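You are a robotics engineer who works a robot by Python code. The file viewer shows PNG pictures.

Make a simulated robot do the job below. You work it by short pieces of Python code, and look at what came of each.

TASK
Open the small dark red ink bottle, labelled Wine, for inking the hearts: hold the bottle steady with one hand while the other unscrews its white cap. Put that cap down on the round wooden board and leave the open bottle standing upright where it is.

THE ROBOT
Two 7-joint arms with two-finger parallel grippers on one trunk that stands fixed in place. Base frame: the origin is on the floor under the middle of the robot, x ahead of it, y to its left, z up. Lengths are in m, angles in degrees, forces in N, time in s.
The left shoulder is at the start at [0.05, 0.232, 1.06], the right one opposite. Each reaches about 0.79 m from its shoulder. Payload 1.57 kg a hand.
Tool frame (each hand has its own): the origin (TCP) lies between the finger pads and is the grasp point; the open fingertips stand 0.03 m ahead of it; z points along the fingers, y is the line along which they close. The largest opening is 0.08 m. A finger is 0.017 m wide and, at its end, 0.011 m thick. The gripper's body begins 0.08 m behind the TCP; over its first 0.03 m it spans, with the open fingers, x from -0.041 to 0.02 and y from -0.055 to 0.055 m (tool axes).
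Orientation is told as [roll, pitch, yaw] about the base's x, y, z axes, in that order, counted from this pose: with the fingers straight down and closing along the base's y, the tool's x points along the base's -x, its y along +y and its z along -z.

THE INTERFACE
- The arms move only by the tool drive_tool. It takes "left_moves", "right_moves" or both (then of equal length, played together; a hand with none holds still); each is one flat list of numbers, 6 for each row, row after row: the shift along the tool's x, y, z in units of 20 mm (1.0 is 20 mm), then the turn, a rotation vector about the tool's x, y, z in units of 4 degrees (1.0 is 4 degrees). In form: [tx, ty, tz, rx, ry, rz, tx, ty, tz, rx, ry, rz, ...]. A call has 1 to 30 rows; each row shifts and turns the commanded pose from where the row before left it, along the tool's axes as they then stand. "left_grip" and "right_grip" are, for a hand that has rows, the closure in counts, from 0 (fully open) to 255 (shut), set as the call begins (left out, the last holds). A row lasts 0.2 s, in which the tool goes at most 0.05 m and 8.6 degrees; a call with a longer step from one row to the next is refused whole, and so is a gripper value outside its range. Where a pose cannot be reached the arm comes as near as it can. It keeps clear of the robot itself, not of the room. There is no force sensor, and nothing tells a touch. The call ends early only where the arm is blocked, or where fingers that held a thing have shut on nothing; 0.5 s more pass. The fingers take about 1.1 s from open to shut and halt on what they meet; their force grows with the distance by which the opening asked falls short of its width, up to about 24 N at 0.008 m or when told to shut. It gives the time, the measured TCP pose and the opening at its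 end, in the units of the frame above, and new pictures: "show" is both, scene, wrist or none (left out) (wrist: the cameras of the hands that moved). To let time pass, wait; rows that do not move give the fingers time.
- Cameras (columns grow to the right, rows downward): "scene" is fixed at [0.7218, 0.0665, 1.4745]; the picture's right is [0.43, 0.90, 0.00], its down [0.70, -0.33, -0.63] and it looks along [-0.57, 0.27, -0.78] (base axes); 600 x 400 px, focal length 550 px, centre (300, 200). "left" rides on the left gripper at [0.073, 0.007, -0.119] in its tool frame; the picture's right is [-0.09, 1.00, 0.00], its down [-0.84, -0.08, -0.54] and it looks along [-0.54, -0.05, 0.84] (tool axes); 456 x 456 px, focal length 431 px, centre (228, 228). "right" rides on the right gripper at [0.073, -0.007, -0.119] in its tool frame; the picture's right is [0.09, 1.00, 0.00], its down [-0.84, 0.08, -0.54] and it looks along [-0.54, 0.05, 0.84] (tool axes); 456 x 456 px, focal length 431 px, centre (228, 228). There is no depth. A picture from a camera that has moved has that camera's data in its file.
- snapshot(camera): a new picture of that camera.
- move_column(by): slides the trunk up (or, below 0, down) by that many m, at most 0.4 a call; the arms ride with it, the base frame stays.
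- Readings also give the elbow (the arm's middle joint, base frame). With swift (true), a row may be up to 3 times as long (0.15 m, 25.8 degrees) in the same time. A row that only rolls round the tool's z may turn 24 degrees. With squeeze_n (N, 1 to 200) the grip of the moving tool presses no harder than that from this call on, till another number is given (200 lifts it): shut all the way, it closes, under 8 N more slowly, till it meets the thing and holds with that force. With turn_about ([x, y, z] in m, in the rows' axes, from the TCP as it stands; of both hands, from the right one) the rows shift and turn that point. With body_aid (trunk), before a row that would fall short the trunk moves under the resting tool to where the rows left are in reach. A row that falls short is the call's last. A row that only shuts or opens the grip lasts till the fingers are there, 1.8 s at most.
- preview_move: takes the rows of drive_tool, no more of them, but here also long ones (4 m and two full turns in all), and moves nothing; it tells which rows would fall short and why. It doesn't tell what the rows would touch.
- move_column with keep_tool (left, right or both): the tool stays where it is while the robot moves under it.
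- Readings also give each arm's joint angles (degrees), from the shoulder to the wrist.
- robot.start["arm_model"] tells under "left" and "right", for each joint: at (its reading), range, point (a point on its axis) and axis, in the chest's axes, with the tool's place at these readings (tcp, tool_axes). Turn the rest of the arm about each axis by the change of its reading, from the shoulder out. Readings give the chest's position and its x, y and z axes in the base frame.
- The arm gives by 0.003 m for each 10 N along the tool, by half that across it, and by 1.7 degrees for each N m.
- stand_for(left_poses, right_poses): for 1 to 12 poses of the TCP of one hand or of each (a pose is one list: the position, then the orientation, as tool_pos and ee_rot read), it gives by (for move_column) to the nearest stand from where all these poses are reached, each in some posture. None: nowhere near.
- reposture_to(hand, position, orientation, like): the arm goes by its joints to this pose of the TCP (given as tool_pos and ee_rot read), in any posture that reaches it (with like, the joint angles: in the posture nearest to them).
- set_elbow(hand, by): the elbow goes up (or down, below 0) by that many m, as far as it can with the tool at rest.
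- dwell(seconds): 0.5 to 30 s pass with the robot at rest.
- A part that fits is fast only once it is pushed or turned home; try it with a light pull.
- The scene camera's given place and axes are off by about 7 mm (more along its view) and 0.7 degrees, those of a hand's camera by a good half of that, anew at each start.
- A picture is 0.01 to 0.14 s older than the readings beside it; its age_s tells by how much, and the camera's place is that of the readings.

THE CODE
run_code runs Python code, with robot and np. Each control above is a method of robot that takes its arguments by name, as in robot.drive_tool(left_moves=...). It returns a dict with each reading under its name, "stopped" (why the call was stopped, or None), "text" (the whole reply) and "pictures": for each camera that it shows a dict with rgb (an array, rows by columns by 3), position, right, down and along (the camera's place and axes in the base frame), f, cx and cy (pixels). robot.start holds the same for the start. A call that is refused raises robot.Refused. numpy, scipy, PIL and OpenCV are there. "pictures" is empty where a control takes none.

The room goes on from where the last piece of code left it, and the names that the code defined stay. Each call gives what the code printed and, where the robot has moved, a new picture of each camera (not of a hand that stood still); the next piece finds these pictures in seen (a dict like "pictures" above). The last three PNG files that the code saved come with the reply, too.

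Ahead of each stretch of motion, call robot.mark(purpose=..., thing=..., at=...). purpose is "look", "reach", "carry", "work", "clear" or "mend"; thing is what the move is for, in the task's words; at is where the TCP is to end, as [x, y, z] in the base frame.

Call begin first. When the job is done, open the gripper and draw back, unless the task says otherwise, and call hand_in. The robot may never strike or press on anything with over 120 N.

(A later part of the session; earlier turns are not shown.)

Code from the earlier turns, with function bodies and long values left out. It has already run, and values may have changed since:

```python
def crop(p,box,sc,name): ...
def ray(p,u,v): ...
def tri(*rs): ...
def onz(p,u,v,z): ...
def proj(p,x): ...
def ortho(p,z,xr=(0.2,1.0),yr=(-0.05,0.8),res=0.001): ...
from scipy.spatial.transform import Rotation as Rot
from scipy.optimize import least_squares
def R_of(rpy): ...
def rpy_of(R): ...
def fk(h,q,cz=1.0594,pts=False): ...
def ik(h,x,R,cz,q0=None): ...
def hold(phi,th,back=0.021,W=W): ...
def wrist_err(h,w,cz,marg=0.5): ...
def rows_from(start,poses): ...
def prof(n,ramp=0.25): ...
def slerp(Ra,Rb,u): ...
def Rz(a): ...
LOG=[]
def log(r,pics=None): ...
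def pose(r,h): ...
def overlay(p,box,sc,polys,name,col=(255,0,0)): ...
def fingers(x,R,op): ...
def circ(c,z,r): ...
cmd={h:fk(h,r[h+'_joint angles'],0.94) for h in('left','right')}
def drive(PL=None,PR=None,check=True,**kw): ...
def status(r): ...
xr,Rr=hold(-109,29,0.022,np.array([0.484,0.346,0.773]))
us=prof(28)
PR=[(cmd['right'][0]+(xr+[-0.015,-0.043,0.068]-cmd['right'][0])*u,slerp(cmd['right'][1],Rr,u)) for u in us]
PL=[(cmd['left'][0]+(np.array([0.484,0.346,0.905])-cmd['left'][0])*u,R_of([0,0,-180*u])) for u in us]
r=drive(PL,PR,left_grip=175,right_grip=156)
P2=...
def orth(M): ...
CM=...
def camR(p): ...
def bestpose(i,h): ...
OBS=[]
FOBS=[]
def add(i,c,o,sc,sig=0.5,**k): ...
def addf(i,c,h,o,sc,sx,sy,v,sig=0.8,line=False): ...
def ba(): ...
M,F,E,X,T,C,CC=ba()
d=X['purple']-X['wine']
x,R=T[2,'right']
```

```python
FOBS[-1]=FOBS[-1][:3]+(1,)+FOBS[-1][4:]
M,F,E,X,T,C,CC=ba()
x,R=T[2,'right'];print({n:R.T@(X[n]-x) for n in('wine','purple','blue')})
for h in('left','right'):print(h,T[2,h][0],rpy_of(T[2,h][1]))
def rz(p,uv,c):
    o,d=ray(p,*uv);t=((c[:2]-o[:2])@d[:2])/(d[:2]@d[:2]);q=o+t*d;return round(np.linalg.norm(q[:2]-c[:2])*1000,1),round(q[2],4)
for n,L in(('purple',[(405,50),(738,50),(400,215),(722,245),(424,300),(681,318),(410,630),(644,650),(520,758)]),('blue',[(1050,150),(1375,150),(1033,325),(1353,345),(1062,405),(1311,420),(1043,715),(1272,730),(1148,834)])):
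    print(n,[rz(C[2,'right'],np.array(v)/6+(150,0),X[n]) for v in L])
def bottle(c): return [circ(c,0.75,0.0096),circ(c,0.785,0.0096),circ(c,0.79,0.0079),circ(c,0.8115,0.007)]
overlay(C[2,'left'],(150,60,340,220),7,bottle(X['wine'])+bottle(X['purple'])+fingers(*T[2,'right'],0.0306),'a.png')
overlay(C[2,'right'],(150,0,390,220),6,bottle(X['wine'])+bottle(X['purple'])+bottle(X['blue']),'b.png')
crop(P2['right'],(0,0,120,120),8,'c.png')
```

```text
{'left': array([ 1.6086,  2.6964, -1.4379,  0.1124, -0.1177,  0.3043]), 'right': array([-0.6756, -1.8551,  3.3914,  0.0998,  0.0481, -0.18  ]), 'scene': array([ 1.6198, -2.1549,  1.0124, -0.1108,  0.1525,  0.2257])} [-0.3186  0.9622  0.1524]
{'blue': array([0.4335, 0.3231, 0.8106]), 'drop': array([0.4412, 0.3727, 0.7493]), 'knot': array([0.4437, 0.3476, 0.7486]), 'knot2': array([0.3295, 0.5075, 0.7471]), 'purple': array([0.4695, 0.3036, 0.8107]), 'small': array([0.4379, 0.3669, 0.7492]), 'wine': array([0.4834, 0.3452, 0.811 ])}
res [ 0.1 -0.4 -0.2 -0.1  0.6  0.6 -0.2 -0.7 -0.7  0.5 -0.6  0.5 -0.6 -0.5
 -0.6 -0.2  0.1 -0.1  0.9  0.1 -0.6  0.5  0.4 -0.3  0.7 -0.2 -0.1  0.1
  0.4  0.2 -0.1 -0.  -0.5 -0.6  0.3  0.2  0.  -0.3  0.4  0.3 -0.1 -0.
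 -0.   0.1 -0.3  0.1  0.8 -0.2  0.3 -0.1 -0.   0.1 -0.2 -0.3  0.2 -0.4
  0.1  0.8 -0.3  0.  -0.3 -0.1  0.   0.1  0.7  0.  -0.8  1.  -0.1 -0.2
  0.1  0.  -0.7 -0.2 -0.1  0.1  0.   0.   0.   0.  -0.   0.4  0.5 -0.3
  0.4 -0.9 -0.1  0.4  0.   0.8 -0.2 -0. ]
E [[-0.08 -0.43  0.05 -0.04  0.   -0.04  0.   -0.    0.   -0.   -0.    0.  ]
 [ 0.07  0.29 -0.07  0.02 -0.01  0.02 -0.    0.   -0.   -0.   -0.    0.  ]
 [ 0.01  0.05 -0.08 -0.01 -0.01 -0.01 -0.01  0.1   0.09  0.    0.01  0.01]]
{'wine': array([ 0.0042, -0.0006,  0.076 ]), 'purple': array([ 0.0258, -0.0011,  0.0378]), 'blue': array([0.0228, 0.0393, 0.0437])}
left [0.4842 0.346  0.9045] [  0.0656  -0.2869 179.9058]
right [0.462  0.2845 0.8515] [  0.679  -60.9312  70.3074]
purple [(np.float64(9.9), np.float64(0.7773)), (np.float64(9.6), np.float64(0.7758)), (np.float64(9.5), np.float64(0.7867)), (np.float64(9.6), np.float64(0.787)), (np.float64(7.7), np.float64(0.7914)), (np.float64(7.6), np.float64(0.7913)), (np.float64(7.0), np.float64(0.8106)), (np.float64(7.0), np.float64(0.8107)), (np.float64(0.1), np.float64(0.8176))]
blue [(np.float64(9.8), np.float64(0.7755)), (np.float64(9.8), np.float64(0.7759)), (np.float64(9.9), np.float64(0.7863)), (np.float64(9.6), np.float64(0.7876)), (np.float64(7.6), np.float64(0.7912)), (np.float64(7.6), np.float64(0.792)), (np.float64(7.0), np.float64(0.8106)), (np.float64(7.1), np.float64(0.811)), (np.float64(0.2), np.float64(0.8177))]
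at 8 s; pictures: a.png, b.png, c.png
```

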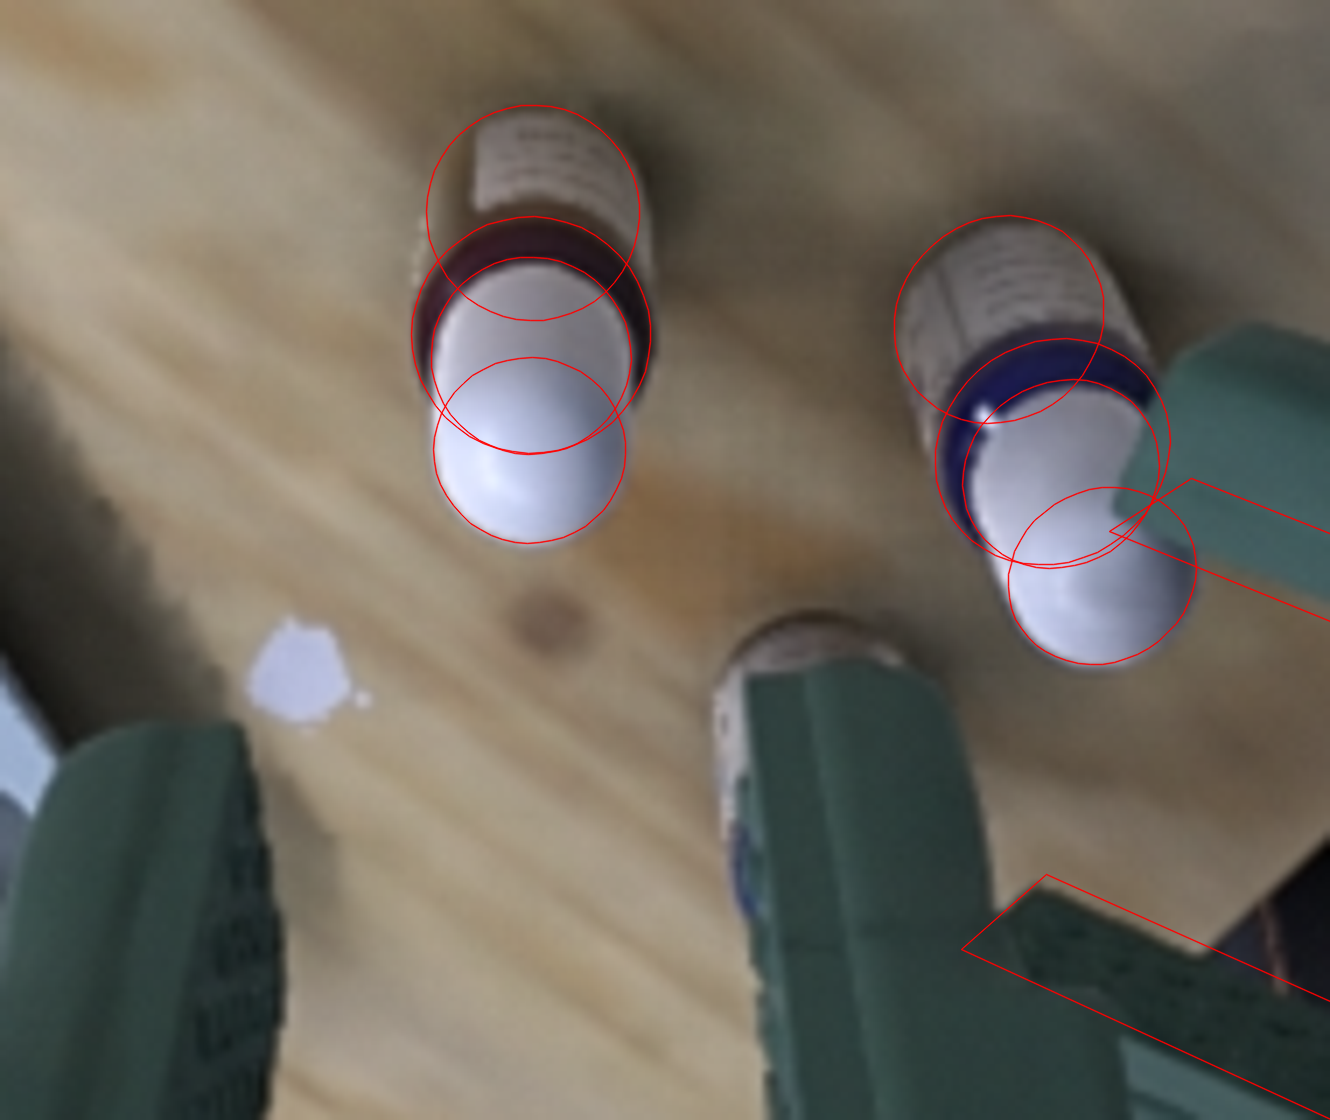

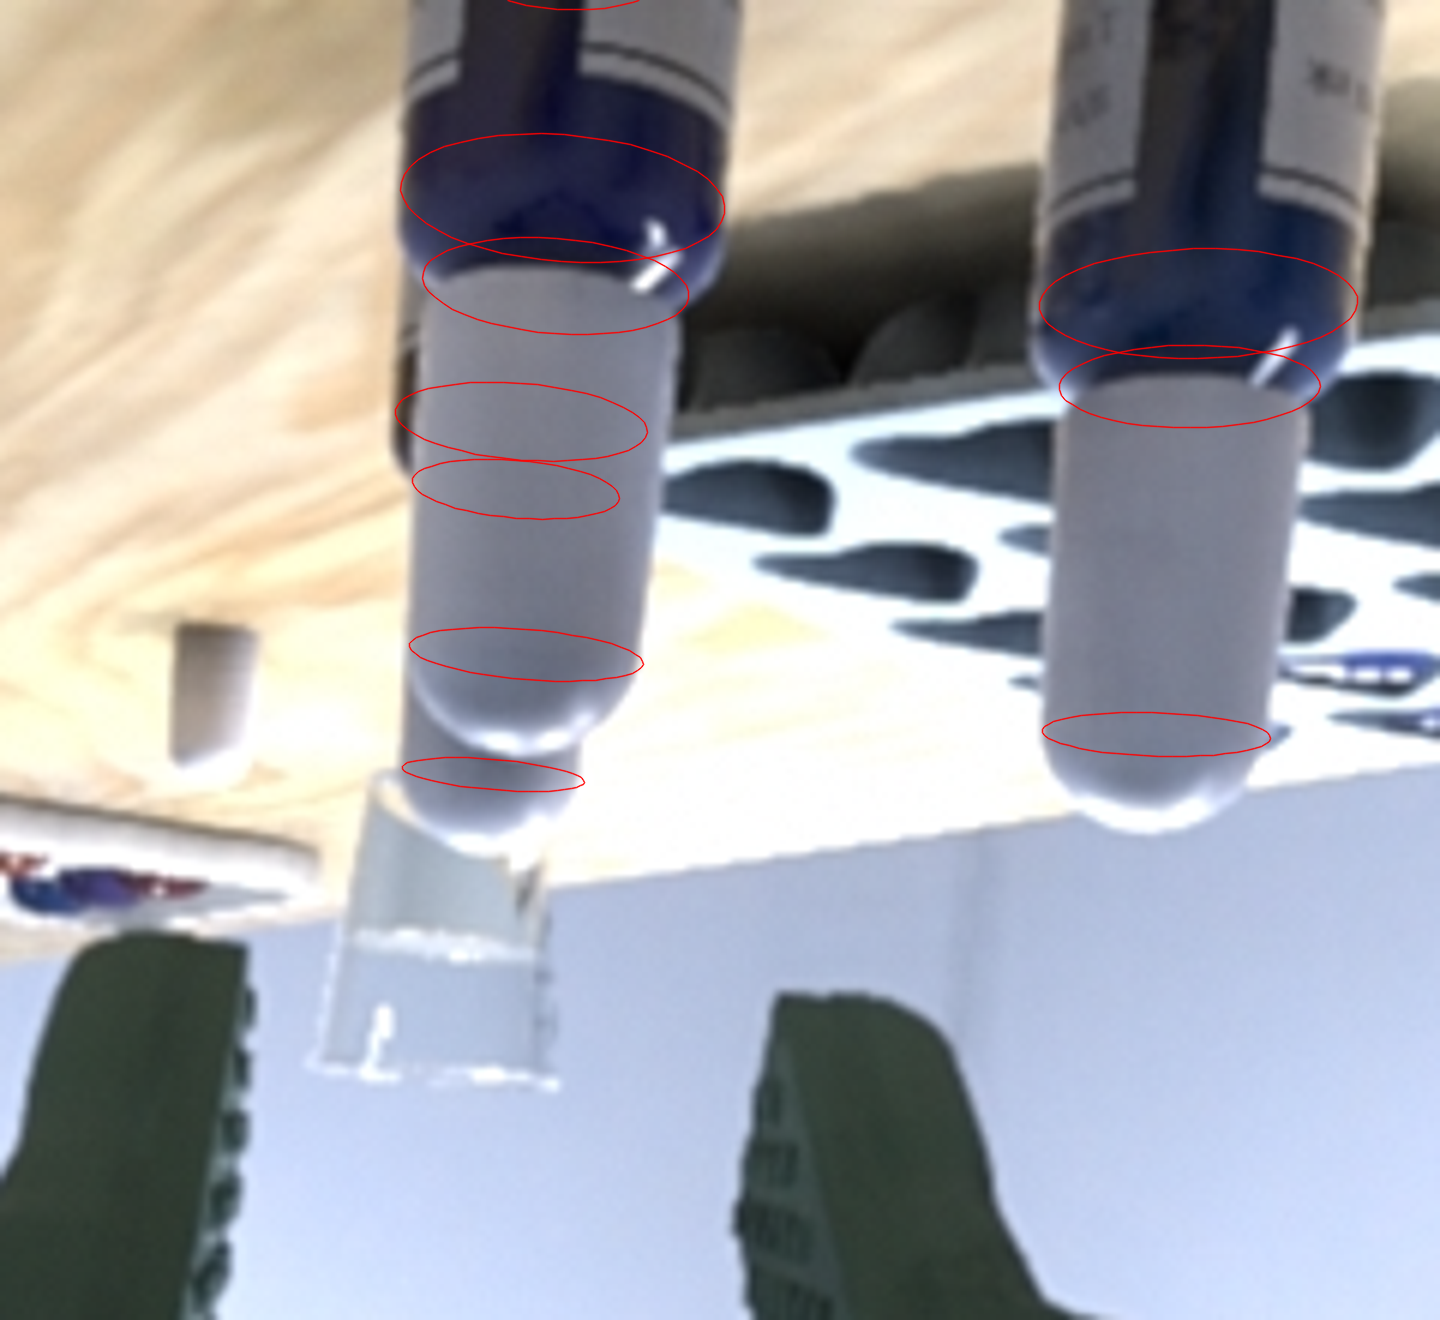

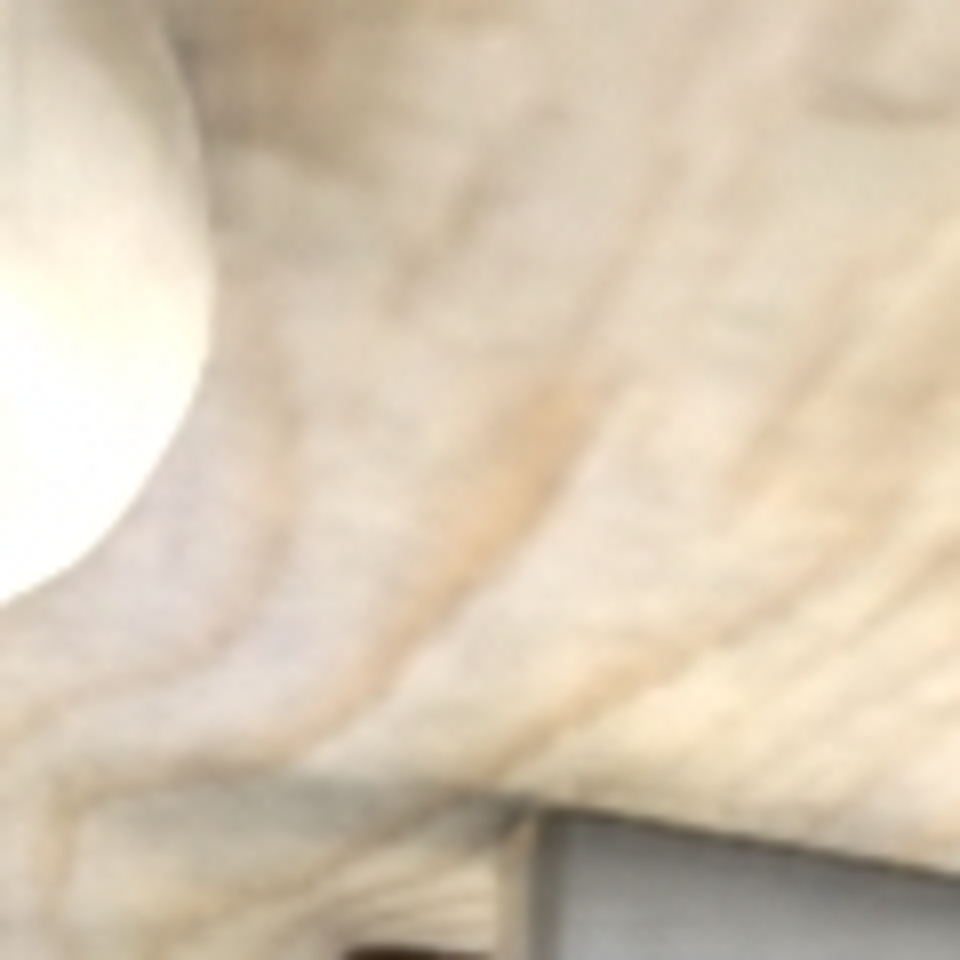

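```python
def line(h,x,R,n,ramp=0.35): return [(cmd[h][0]+(np.array(x)-cmd[h][0])*u,slerp(cmd[h][1],R,u)) for u in prof(n,ramp)]
xr,Rr=hold(-108.6,30,0.021,np.array([0.4839,0.3454,0.7763]))
robot.mark(purpose='reach',thing='Wine ink bottle',at=[float(v) for v in xr])
r=drive(line('left',[0.4833,0.3452,0.856],R_of([0,0.15,180]),11),line('right',xr,Rr,11),right_grip=172)
if r:
    P3=log(r);status(r)
    def cam(i,h):
        x,R=bestpose(i,h);p=dict(LOG[i][1][h]);Q=R@CC[h][1]
        p.update(position=x+R@CC[h][0],right=Q[:,0],down=Q[:,1],along=Q[:,2]);return p
    x,R=bestpose(3,'right');print({n:R.T@(X[n]-x) for n in('wine','purple','blue')})
    overlay(cam(3,'left'),(150,70,400,290),6,bottle(X['wine'])+bottle(X['purple']),'a.png')
    overlay(cam(3,'right'),(120,40,400,400),4,bottle(X['wine'])+bottle(X['purple'])+bottle(X['blue']),'b.png')
```

```text
PREVIEW: right hand would fall short: row 10 (row 10: joint 7 at its end (1 is at the shoulder); short by 0.006 m and 0.0 degrees; another posture of the arm reaches the last pose; with body_aid the robot looks for a place from which the rows are in reach)
at 8 s; pictures: scene
```

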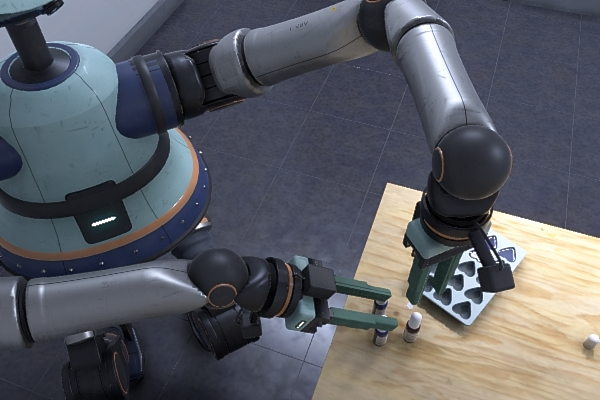

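```python
r=LOG[2][0]
for th in(22,24,25,26,27,28,29):
    xr,Rr=hold(-108.6,th,0.0215,np.array([0.4839,0.3454,0.7795]))
    PR=line('right',xr,Rr,12);q=np.array(r['right_joint angles'])
    for x,R in PR: q,e=ik('right',x,R,0.94,q)
    print(th,q.round(1),round(e,1),robot.preview_move(right_moves=rows_from(cmd['right'],PR))['text'][:150])
```

```text
22 [  86.1  -17.7 -101.3   57.1 -103.9   12.  -162.7] 0.0 every row is in reach
24 [  86.5  -18.3 -100.2   56.2  -99.3   14.9 -167.5] 0.0 every row is in reach
25 [  86.6  -18.6  -99.6   55.7  -97.6   16.4 -169.4] 0.0 every row is in reach
26 [  86.7  -18.9  -99.    55.2  -96.2   17.9 -171. ] 0.0 every row is in reach
27 [  90.2  -19.8 -103.6   54.8  -90.    16.1 -171. ] 0.6 every row is in reach
28 [  90.5  -20.1 -103.2   54.6  -90.    17.5 -171. ] 1.8 every row is in reach
29 [  90.7  -20.3 -102.7   54.4  -90.    19.  -171. ] 2.9 every row is in reach
at 8 s; pictures: scene
```

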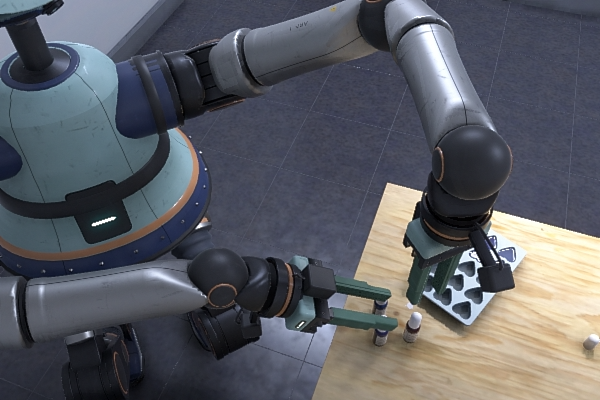

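```python
def cam(i,h):
    x,R=bestpose(i,h);p=dict(LOG[i][1][h]);Q=R@CC[h][1]
    p.update(position=x+R@CC[h][0],right=Q[:,0],down=Q[:,1],along=Q[:,2]);return p
xr,Rr=hold(-108.6,24,0.021,np.array([0.4839,0.3454,0.7812]))
robot.mark(purpose='reach',thing='Wine ink bottle',at=[float(v) for v in xr])
r=drive(line('left',[0.4833,0.3452,0.856],R_of([0,0.15,180]),13),line('right',xr,Rr,13),right_grip=172)
if r:
    P3=log(r);status(r)
    x,R=bestpose(3,'right');print({n:R.T@(X[n]-[0,0,0.02]-x) for n in('wine','purple','blue')})
    for h in('left','right'):x,R=bestpose(3,h);print(h,x,rpy_of(R))
    overlay(cam(3,'left'),(150,70,400,290),6,bottle(X['wine'])+bottle(X['purple']),'a.png')
    overlay(cam(3,'right'),(120,40,400,400),4,bottle(X['wine'])+bottle(X['purple'])+bottle(X['blue']),'b.png')
```

```text
3 clock: 11.0
left_tool_pos: [0.483, 0.3452, 0.8538]
left_ee_rot: [0.3, 0.2, 179.9]
left_opening: 0.0254
left_joint angles: [-48.5, 131.6, 49.7, 81.8, 116.9, -87.3, -156.9]
left_elbow: [0.2153, 0.4405, 1.0703]
right_tool_pos: [0.4775, 0.3285, 0.7891]
right_ee_rot: [-0.3, -65.9, 72.1]
right_opening: 0.0258
right_joint angles: [86.5, -18.6, -100.3, 55.8, -98.5, 14.9, -168.5]
right_elbow: [0.3205, -0.1193, 0.9213]
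left joints allow a turn about the tool's z of: [10.0, -340.0]
right joints allow a turn about the tool's z of: [190.0, 0.0]
trunk travel left (down, up): [-0.108, 0.334]
chest position: [0.0006, 0.0001, 0.9397]
chest axes: [[1.0, 0.0, 0.0], [0.0, 1.0, 0.0], [0.0, 0.0, 1.0]]
left cmd [0.4833 0.3452 0.856 ] [  0.     0.15 180.  ] fk [0.4833 0.3454 0.8541] [  0.18   0.2  179.85]
right cmd [0.4778 0.3272 0.7897] [ -0.  -66.   71.4] fk [0.4776 0.3279 0.7878] [ -0.68 -65.93  72.18]
{'wine': array([-0.0086, -0.0008,  0.015 ]), 'purple': array([ 0.0096, -0.0007, -0.0249]), 'blue': array([ 0.0067,  0.0396, -0.0184])}
left [0.4832 0.3459 0.8544] [  0.2783   0.1906 179.931 ]
right [0.4773 0.3291 0.7892] [ -0.1464 -65.8962  71.7781]
at 11 s; pictures: scene, right, left, a.png, b.png
```

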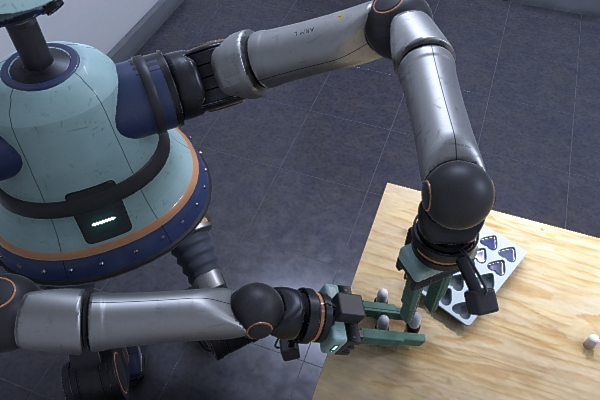

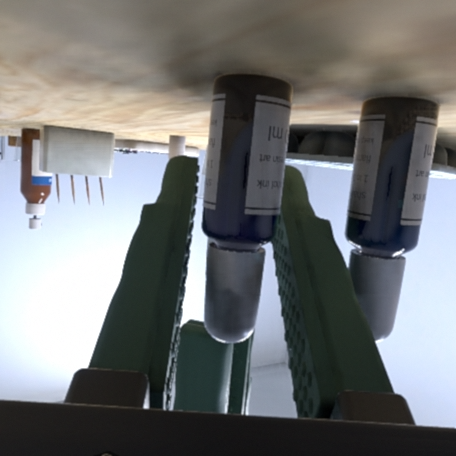

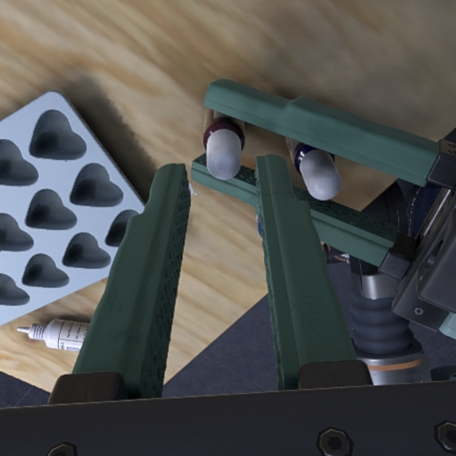

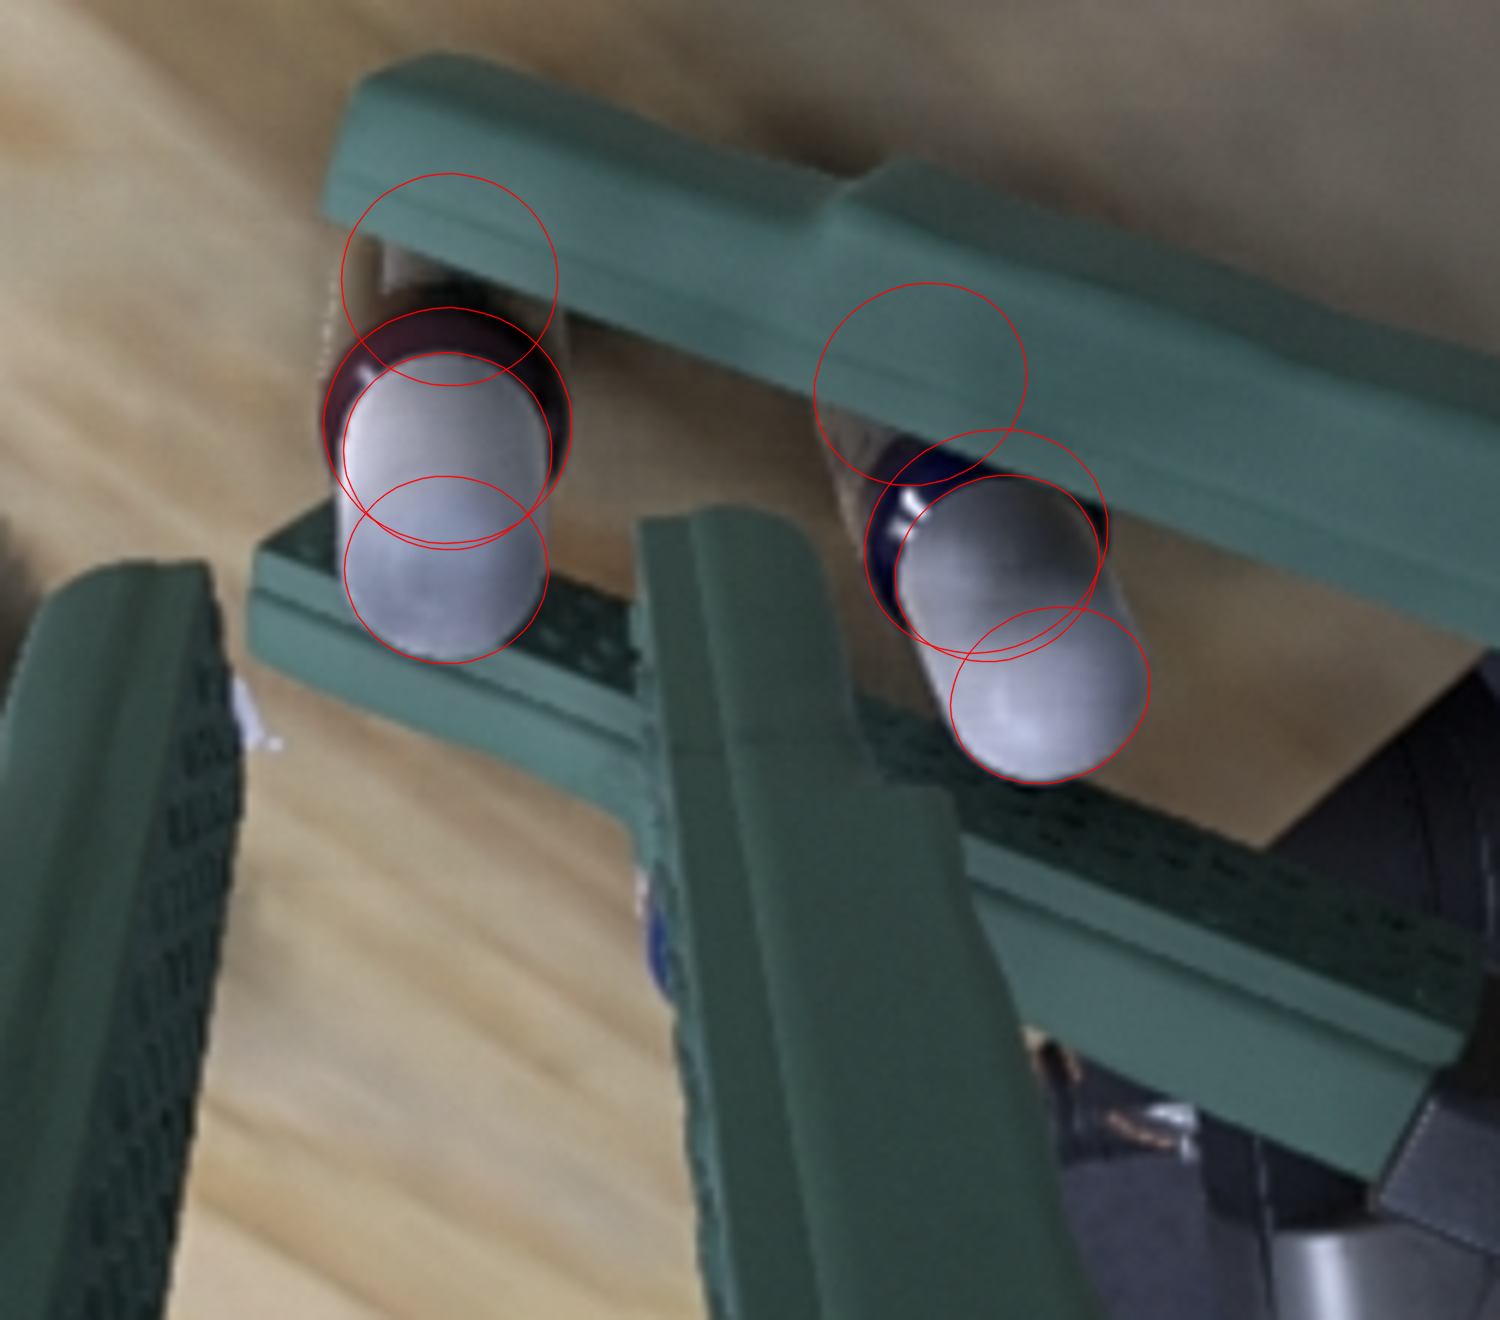

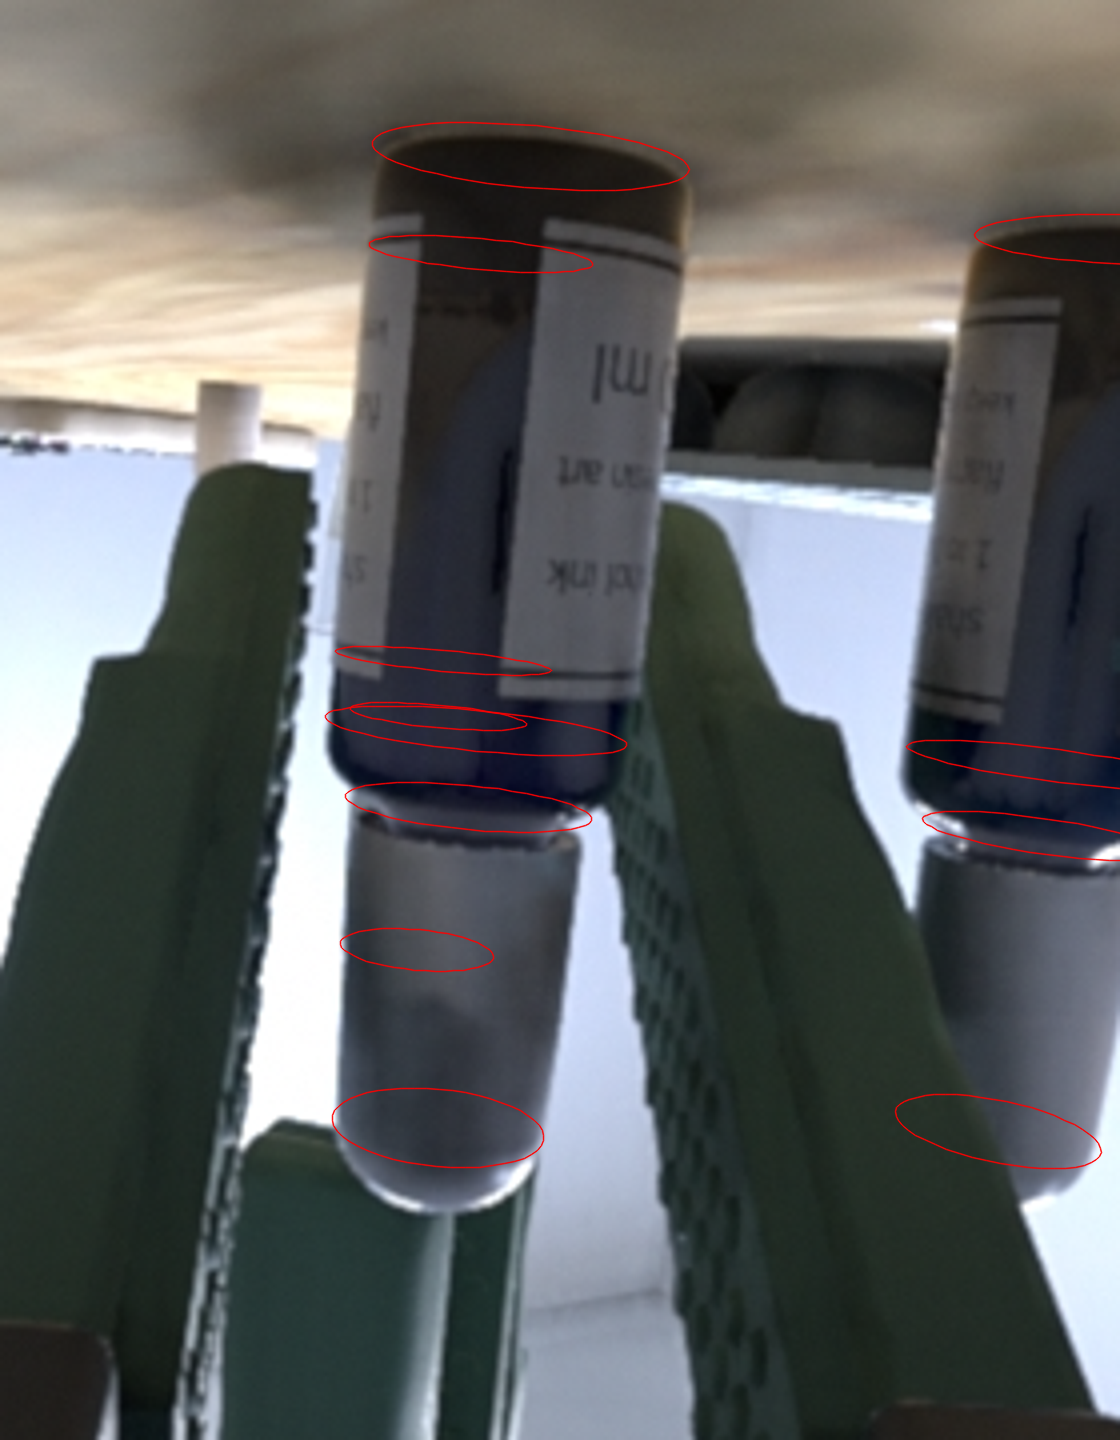

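```python
x,R=cmd['right'];x=x+R[:,1]*-0.0006
robot.mark(purpose='reach',thing='Wine ink bottle',at=[float(v) for v in x])
r=drive(None,[(x,R)]*3,right_grip=255,squeeze_n=20)
if r:
    P4=log(r);status(r)
    x,R=bestpose(4,'right');print({n:R.T@(X[n]-[0,0,0.02]-x) for n in('wine','purple','blue')})
    for h in('left','right'):x,R=bestpose(4,h);print(h,x,rpy_of(R))
    overlay(cam(4,'left'),(150,70,400,290),6,bottle(X['wine'])+bottle(X['purple']),'a.png')
    overlay(cam(4,'right'),(120,40,400,400),4,bottle(X['purple'])+bottle(X['blue']),'b.png')
```

```text
4 clock: 12.2
left_tool_pos: [0.483, 0.3451, 0.8541]
left_ee_rot: [0.3, 0.2, 179.9]
left_opening: 0.0254
left_joint angles: [-48.5, 131.6, 49.7, 81.8, 117.0, -87.3, -156.9]
left_elbow: [0.2153, 0.4405, 1.0703]
right_tool_pos: [0.4784, 0.3282, 0.7886]
right_ee_rot: [-0.3, -65.9, 72.1]
right_opening: 0.0184
right_joint angles: [86.4, -18.5, -100.1, 55.6, -97.7, 15.0, -169.4]
right_elbow: [0.3205, -0.1193, 0.9213]
right joints allow a turn about the tool's z of: [200.0, 0.0]
trunk travel left (down, up): [-0.108, 0.334]
chest position: [0.0006, 0.0001, 0.9397]
chest axes: [[1.0, 0.0, 0.0], [0.0, 1.0, 0.0], [0.0, 0.0, 1.0]]
left cmd [0.4833 0.3452 0.856 ] [  0.     0.15 180.  ] fk [0.4832 0.3451 0.8541] [  0.27   0.16 179.86]
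right cmd [0.4783 0.327  0.7897] [ -0.  -66.   71.4] fk [0.4791 0.3271 0.788 ] [ -0.34 -65.93  71.78]
{'wine': array([-0.0089,  0.0006,  0.015 ]), 'purple': array([ 0.0092,  0.0008, -0.025 ]), 'blue': array([ 0.0063,  0.0411, -0.0184])}
left [0.4832 0.3458 0.8547] [  0.2851   0.1967 179.9347]
right [0.4786 0.3286 0.7889] [ -0.2123 -65.9103  71.884 ]
at 12 s; pictures: scene, right, a.png, b.png
```

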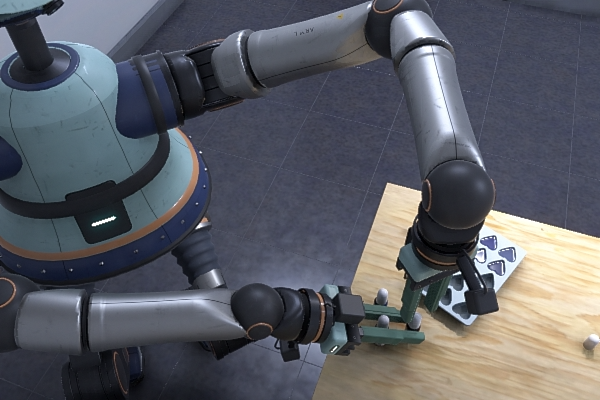

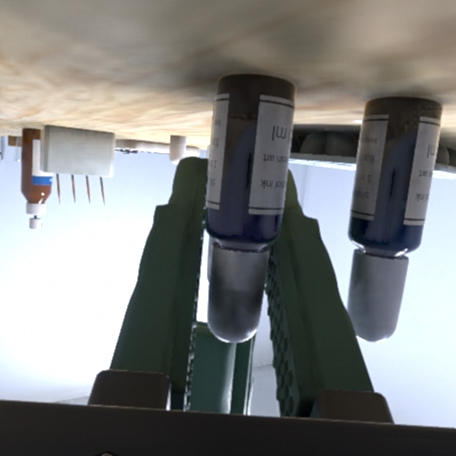

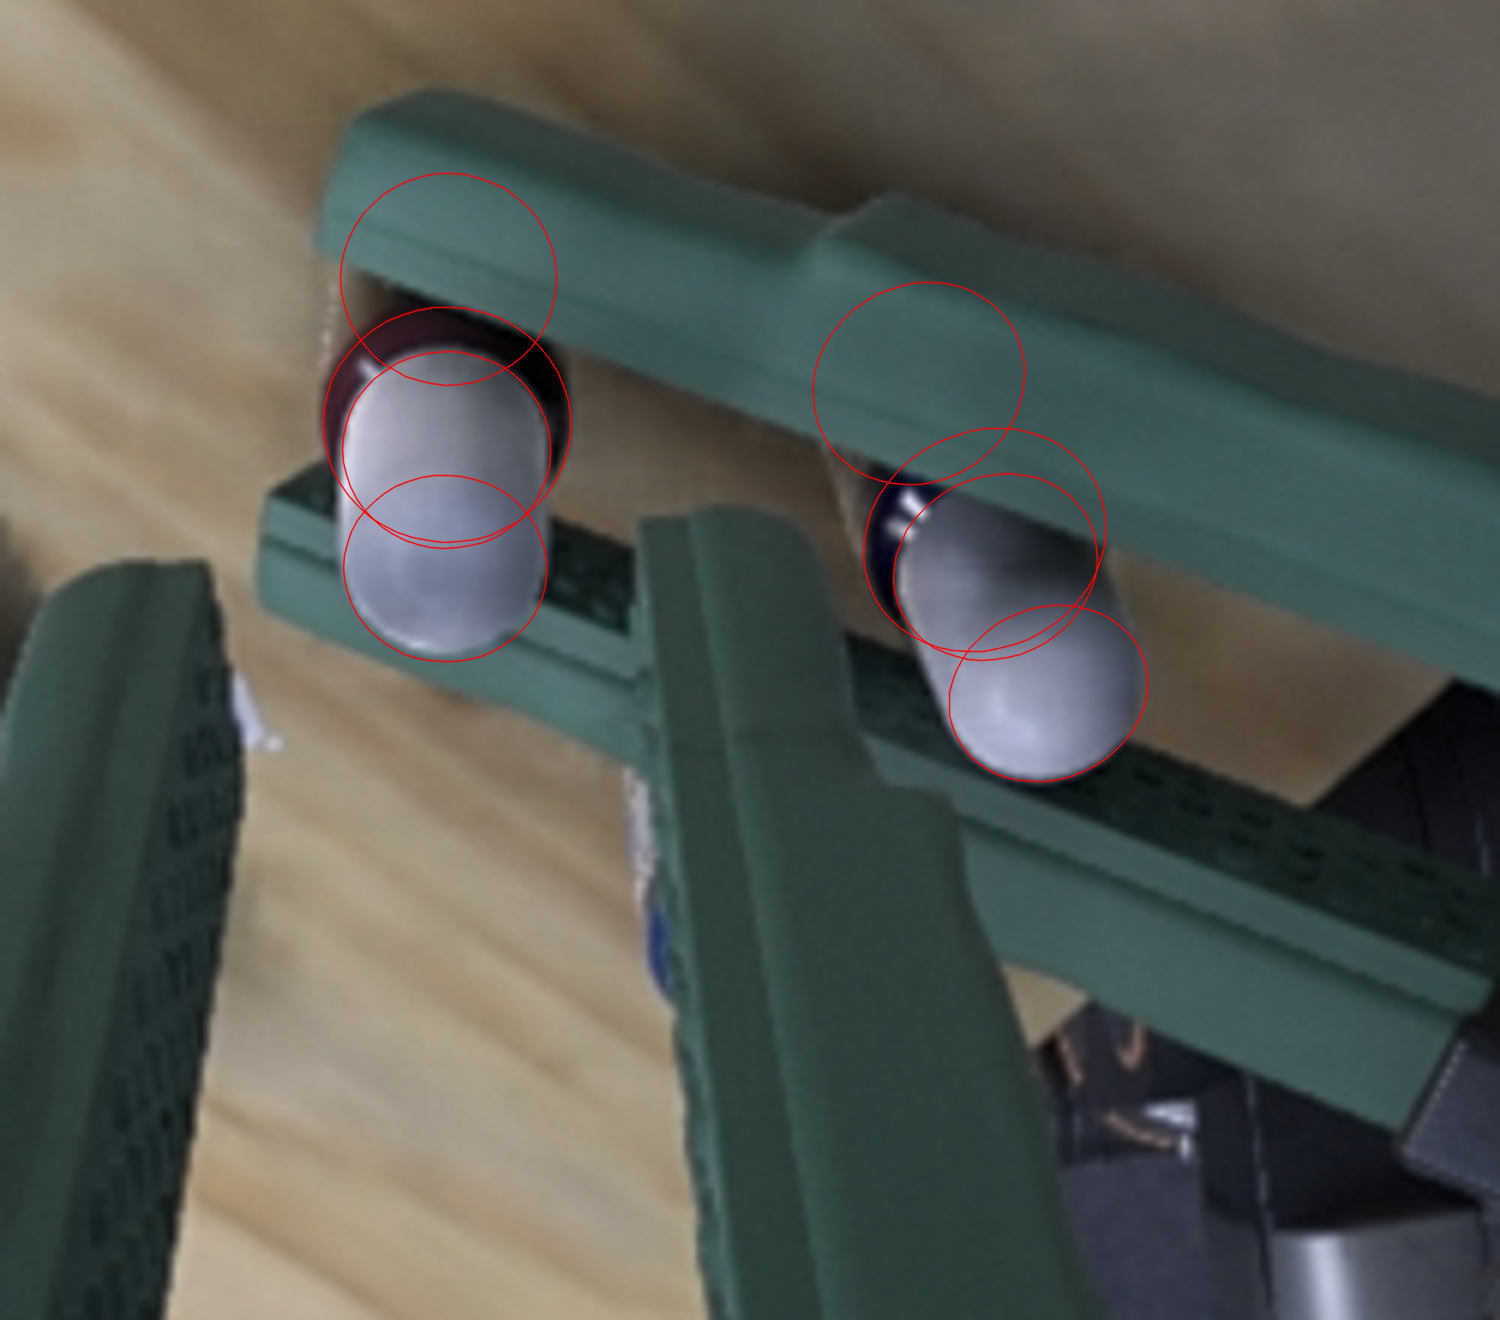

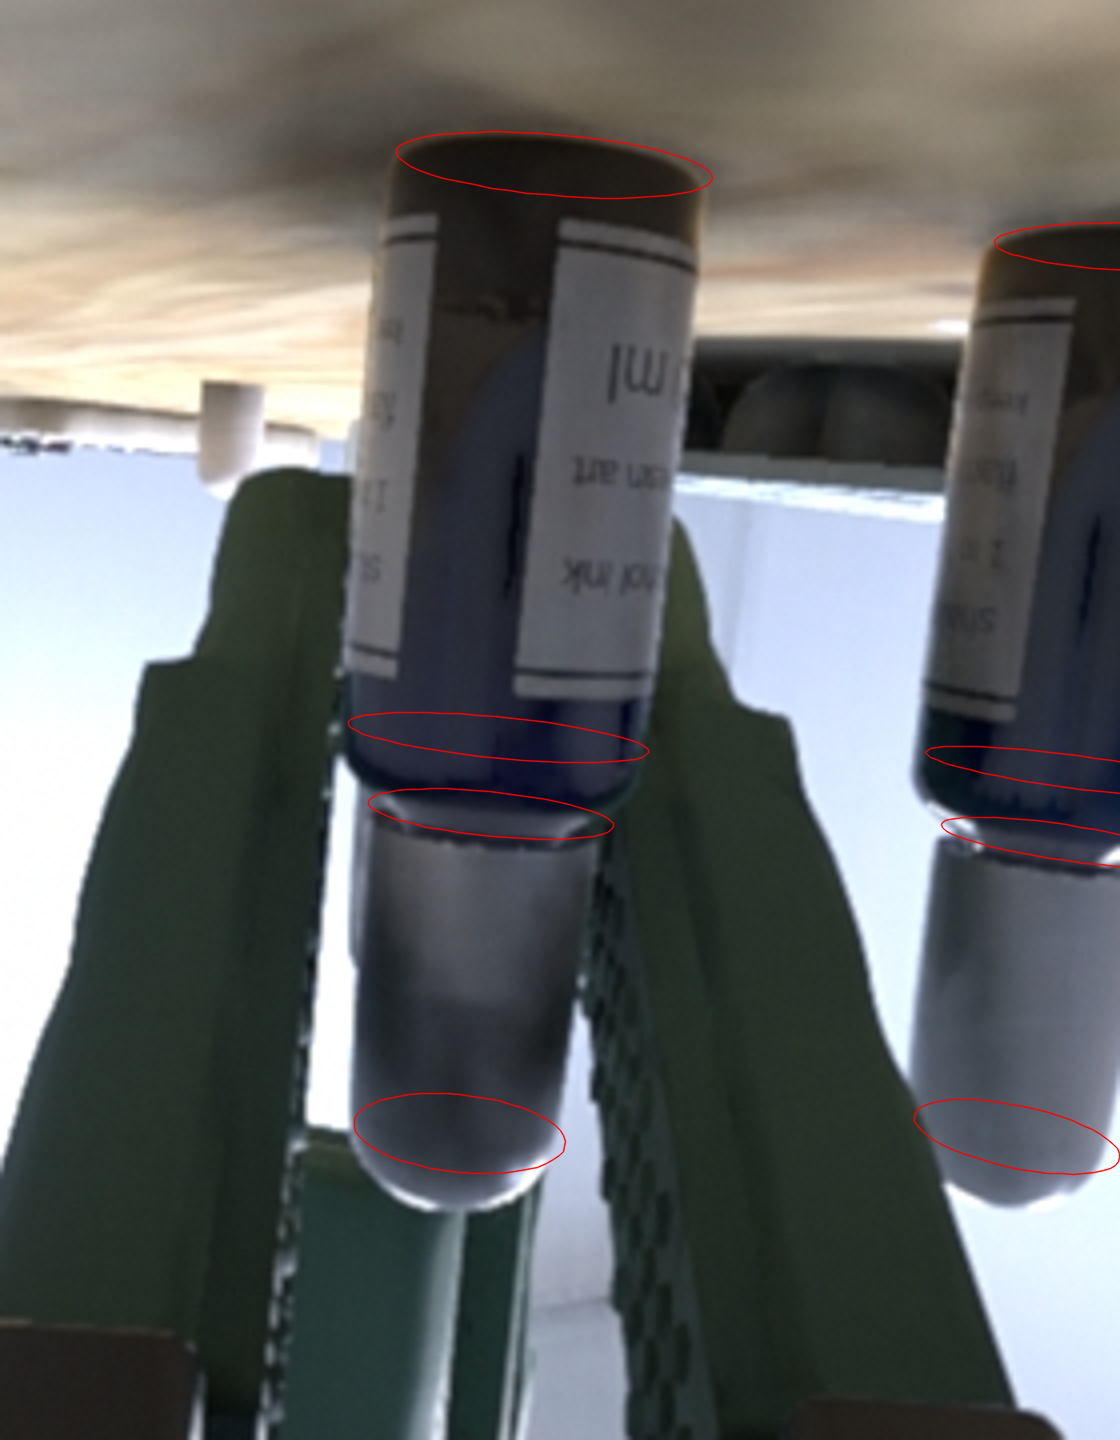

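```python
G=np.array([0.4840,0.3448,0.8335])
robot.mark(purpose='reach',thing='white cap of the Wine bottle',at=[float(v) for v in G])
r=drive(line('left',G,R_of([-0.1,0,180]),5),None,left_grip=187)
if r:
    print(r['text'])
    if not r['stopped'] and np.linalg.norm(np.array(r['left_tool_pos'])-G)<0.003:
        r=drive([cmd['left']]*2,None,left_grip=255)
    P5=log(r);status(r);i=len(LOG)-1
    for h in('left','right'):x,R=bestpose(i,h);print(h,x,rpy_of(R))
    overlay(cam(i,'left'),(150,70,400,290),6,bottle(X['wine'])+bottle(X['purple']),'a.png')
    crop(P5['right'],(120,40,400,400),4,'b.png')
    crop(P5['scene'],(350,270,450,370),9,'c.png')
```

```text
clock: 13.5
left_tool_pos: [0.4844, 0.3444, 0.8326]
left_ee_rot: [0.0, -0.3, 180.0]
left_opening: 0.0214
left_joint angles: [-50.6, 131.4, 48.9, 82.9, 116.1, -84.8, -156.3]
left_elbow: [0.2187, 0.4416, 1.0607]
right_tool_pos: [0.4784, 0.3282, 0.7886]
right_ee_rot: [-0.3, -65.9, 72.2]
right_opening: 0.0184
right_joint angles: [86.4, -18.6, -100.1, 55.6, -97.7, 15.0, -169.4]
right_elbow: [0.3205, -0.1193, 0.9213]
left joints allow a turn about the tool's z of: [20.0, -340.0]
trunk travel left (down, up): [-0.108, 0.334]
chest position: [0.0006, 0.0001, 0.9397]
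chest axes: [[1.0, 0.0, 0.0], [0.0, 1.0, 0.0], [0.0, 0.0, 1.0]]
5 clock: 14.3
left_tool_pos: [0.4844, 0.3444, 0.8326]
left_ee_rot: [0.0, -0.3, 180.0]
left_opening: 0.0135
left_joint angles: [-50.6, 131.4, 48.9, 82.9, 116.1, -84.8, -156.3]
left_elbow: [0.2187, 0.4416, 1.0607]
right_tool_pos: [0.4784, 0.3282, 0.7886]
right_ee_rot: [-0.3, -65.9, 72.1]
right_opening: 0.0184
right_joint angles: [86.4, -18.5, -100.1, 55.6, -97.8, 15.0, -169.4]
right_elbow: [0.3205, -0.1193, 0.9213]
left joints allow a turn about the tool's z of: [20.0, -340.0]
trunk travel left (down, up): [-0.108, 0.334]
chest position: [0.0006, 0.0001, 0.9397]
chest axes: [[1.0, 0.0, 0.0], [0.0, 1.0, 0.0], [0.0, 0.0, 1.0]]
left cmd [0.484  0.3448 0.8335] [ -0.1   0.  180. ] fk [0.4839 0.3446 0.8317] [  0.04  -0.36 179.92]
right cmd [0.4783 0.327  0.7897] [ -0.  -66.   71.4] fk [0.4792 0.327  0.788 ] [ -0.58 -65.93  72.01]
left [0.4842 0.3446 0.8331] [  0.0002  -0.3194 179.9424]
right [0.4786 0.3286 0.7889] [ -0.2064 -65.9158  71.8789]
at 14 s; pictures: scene, left, a.png, b.png, c.png
```

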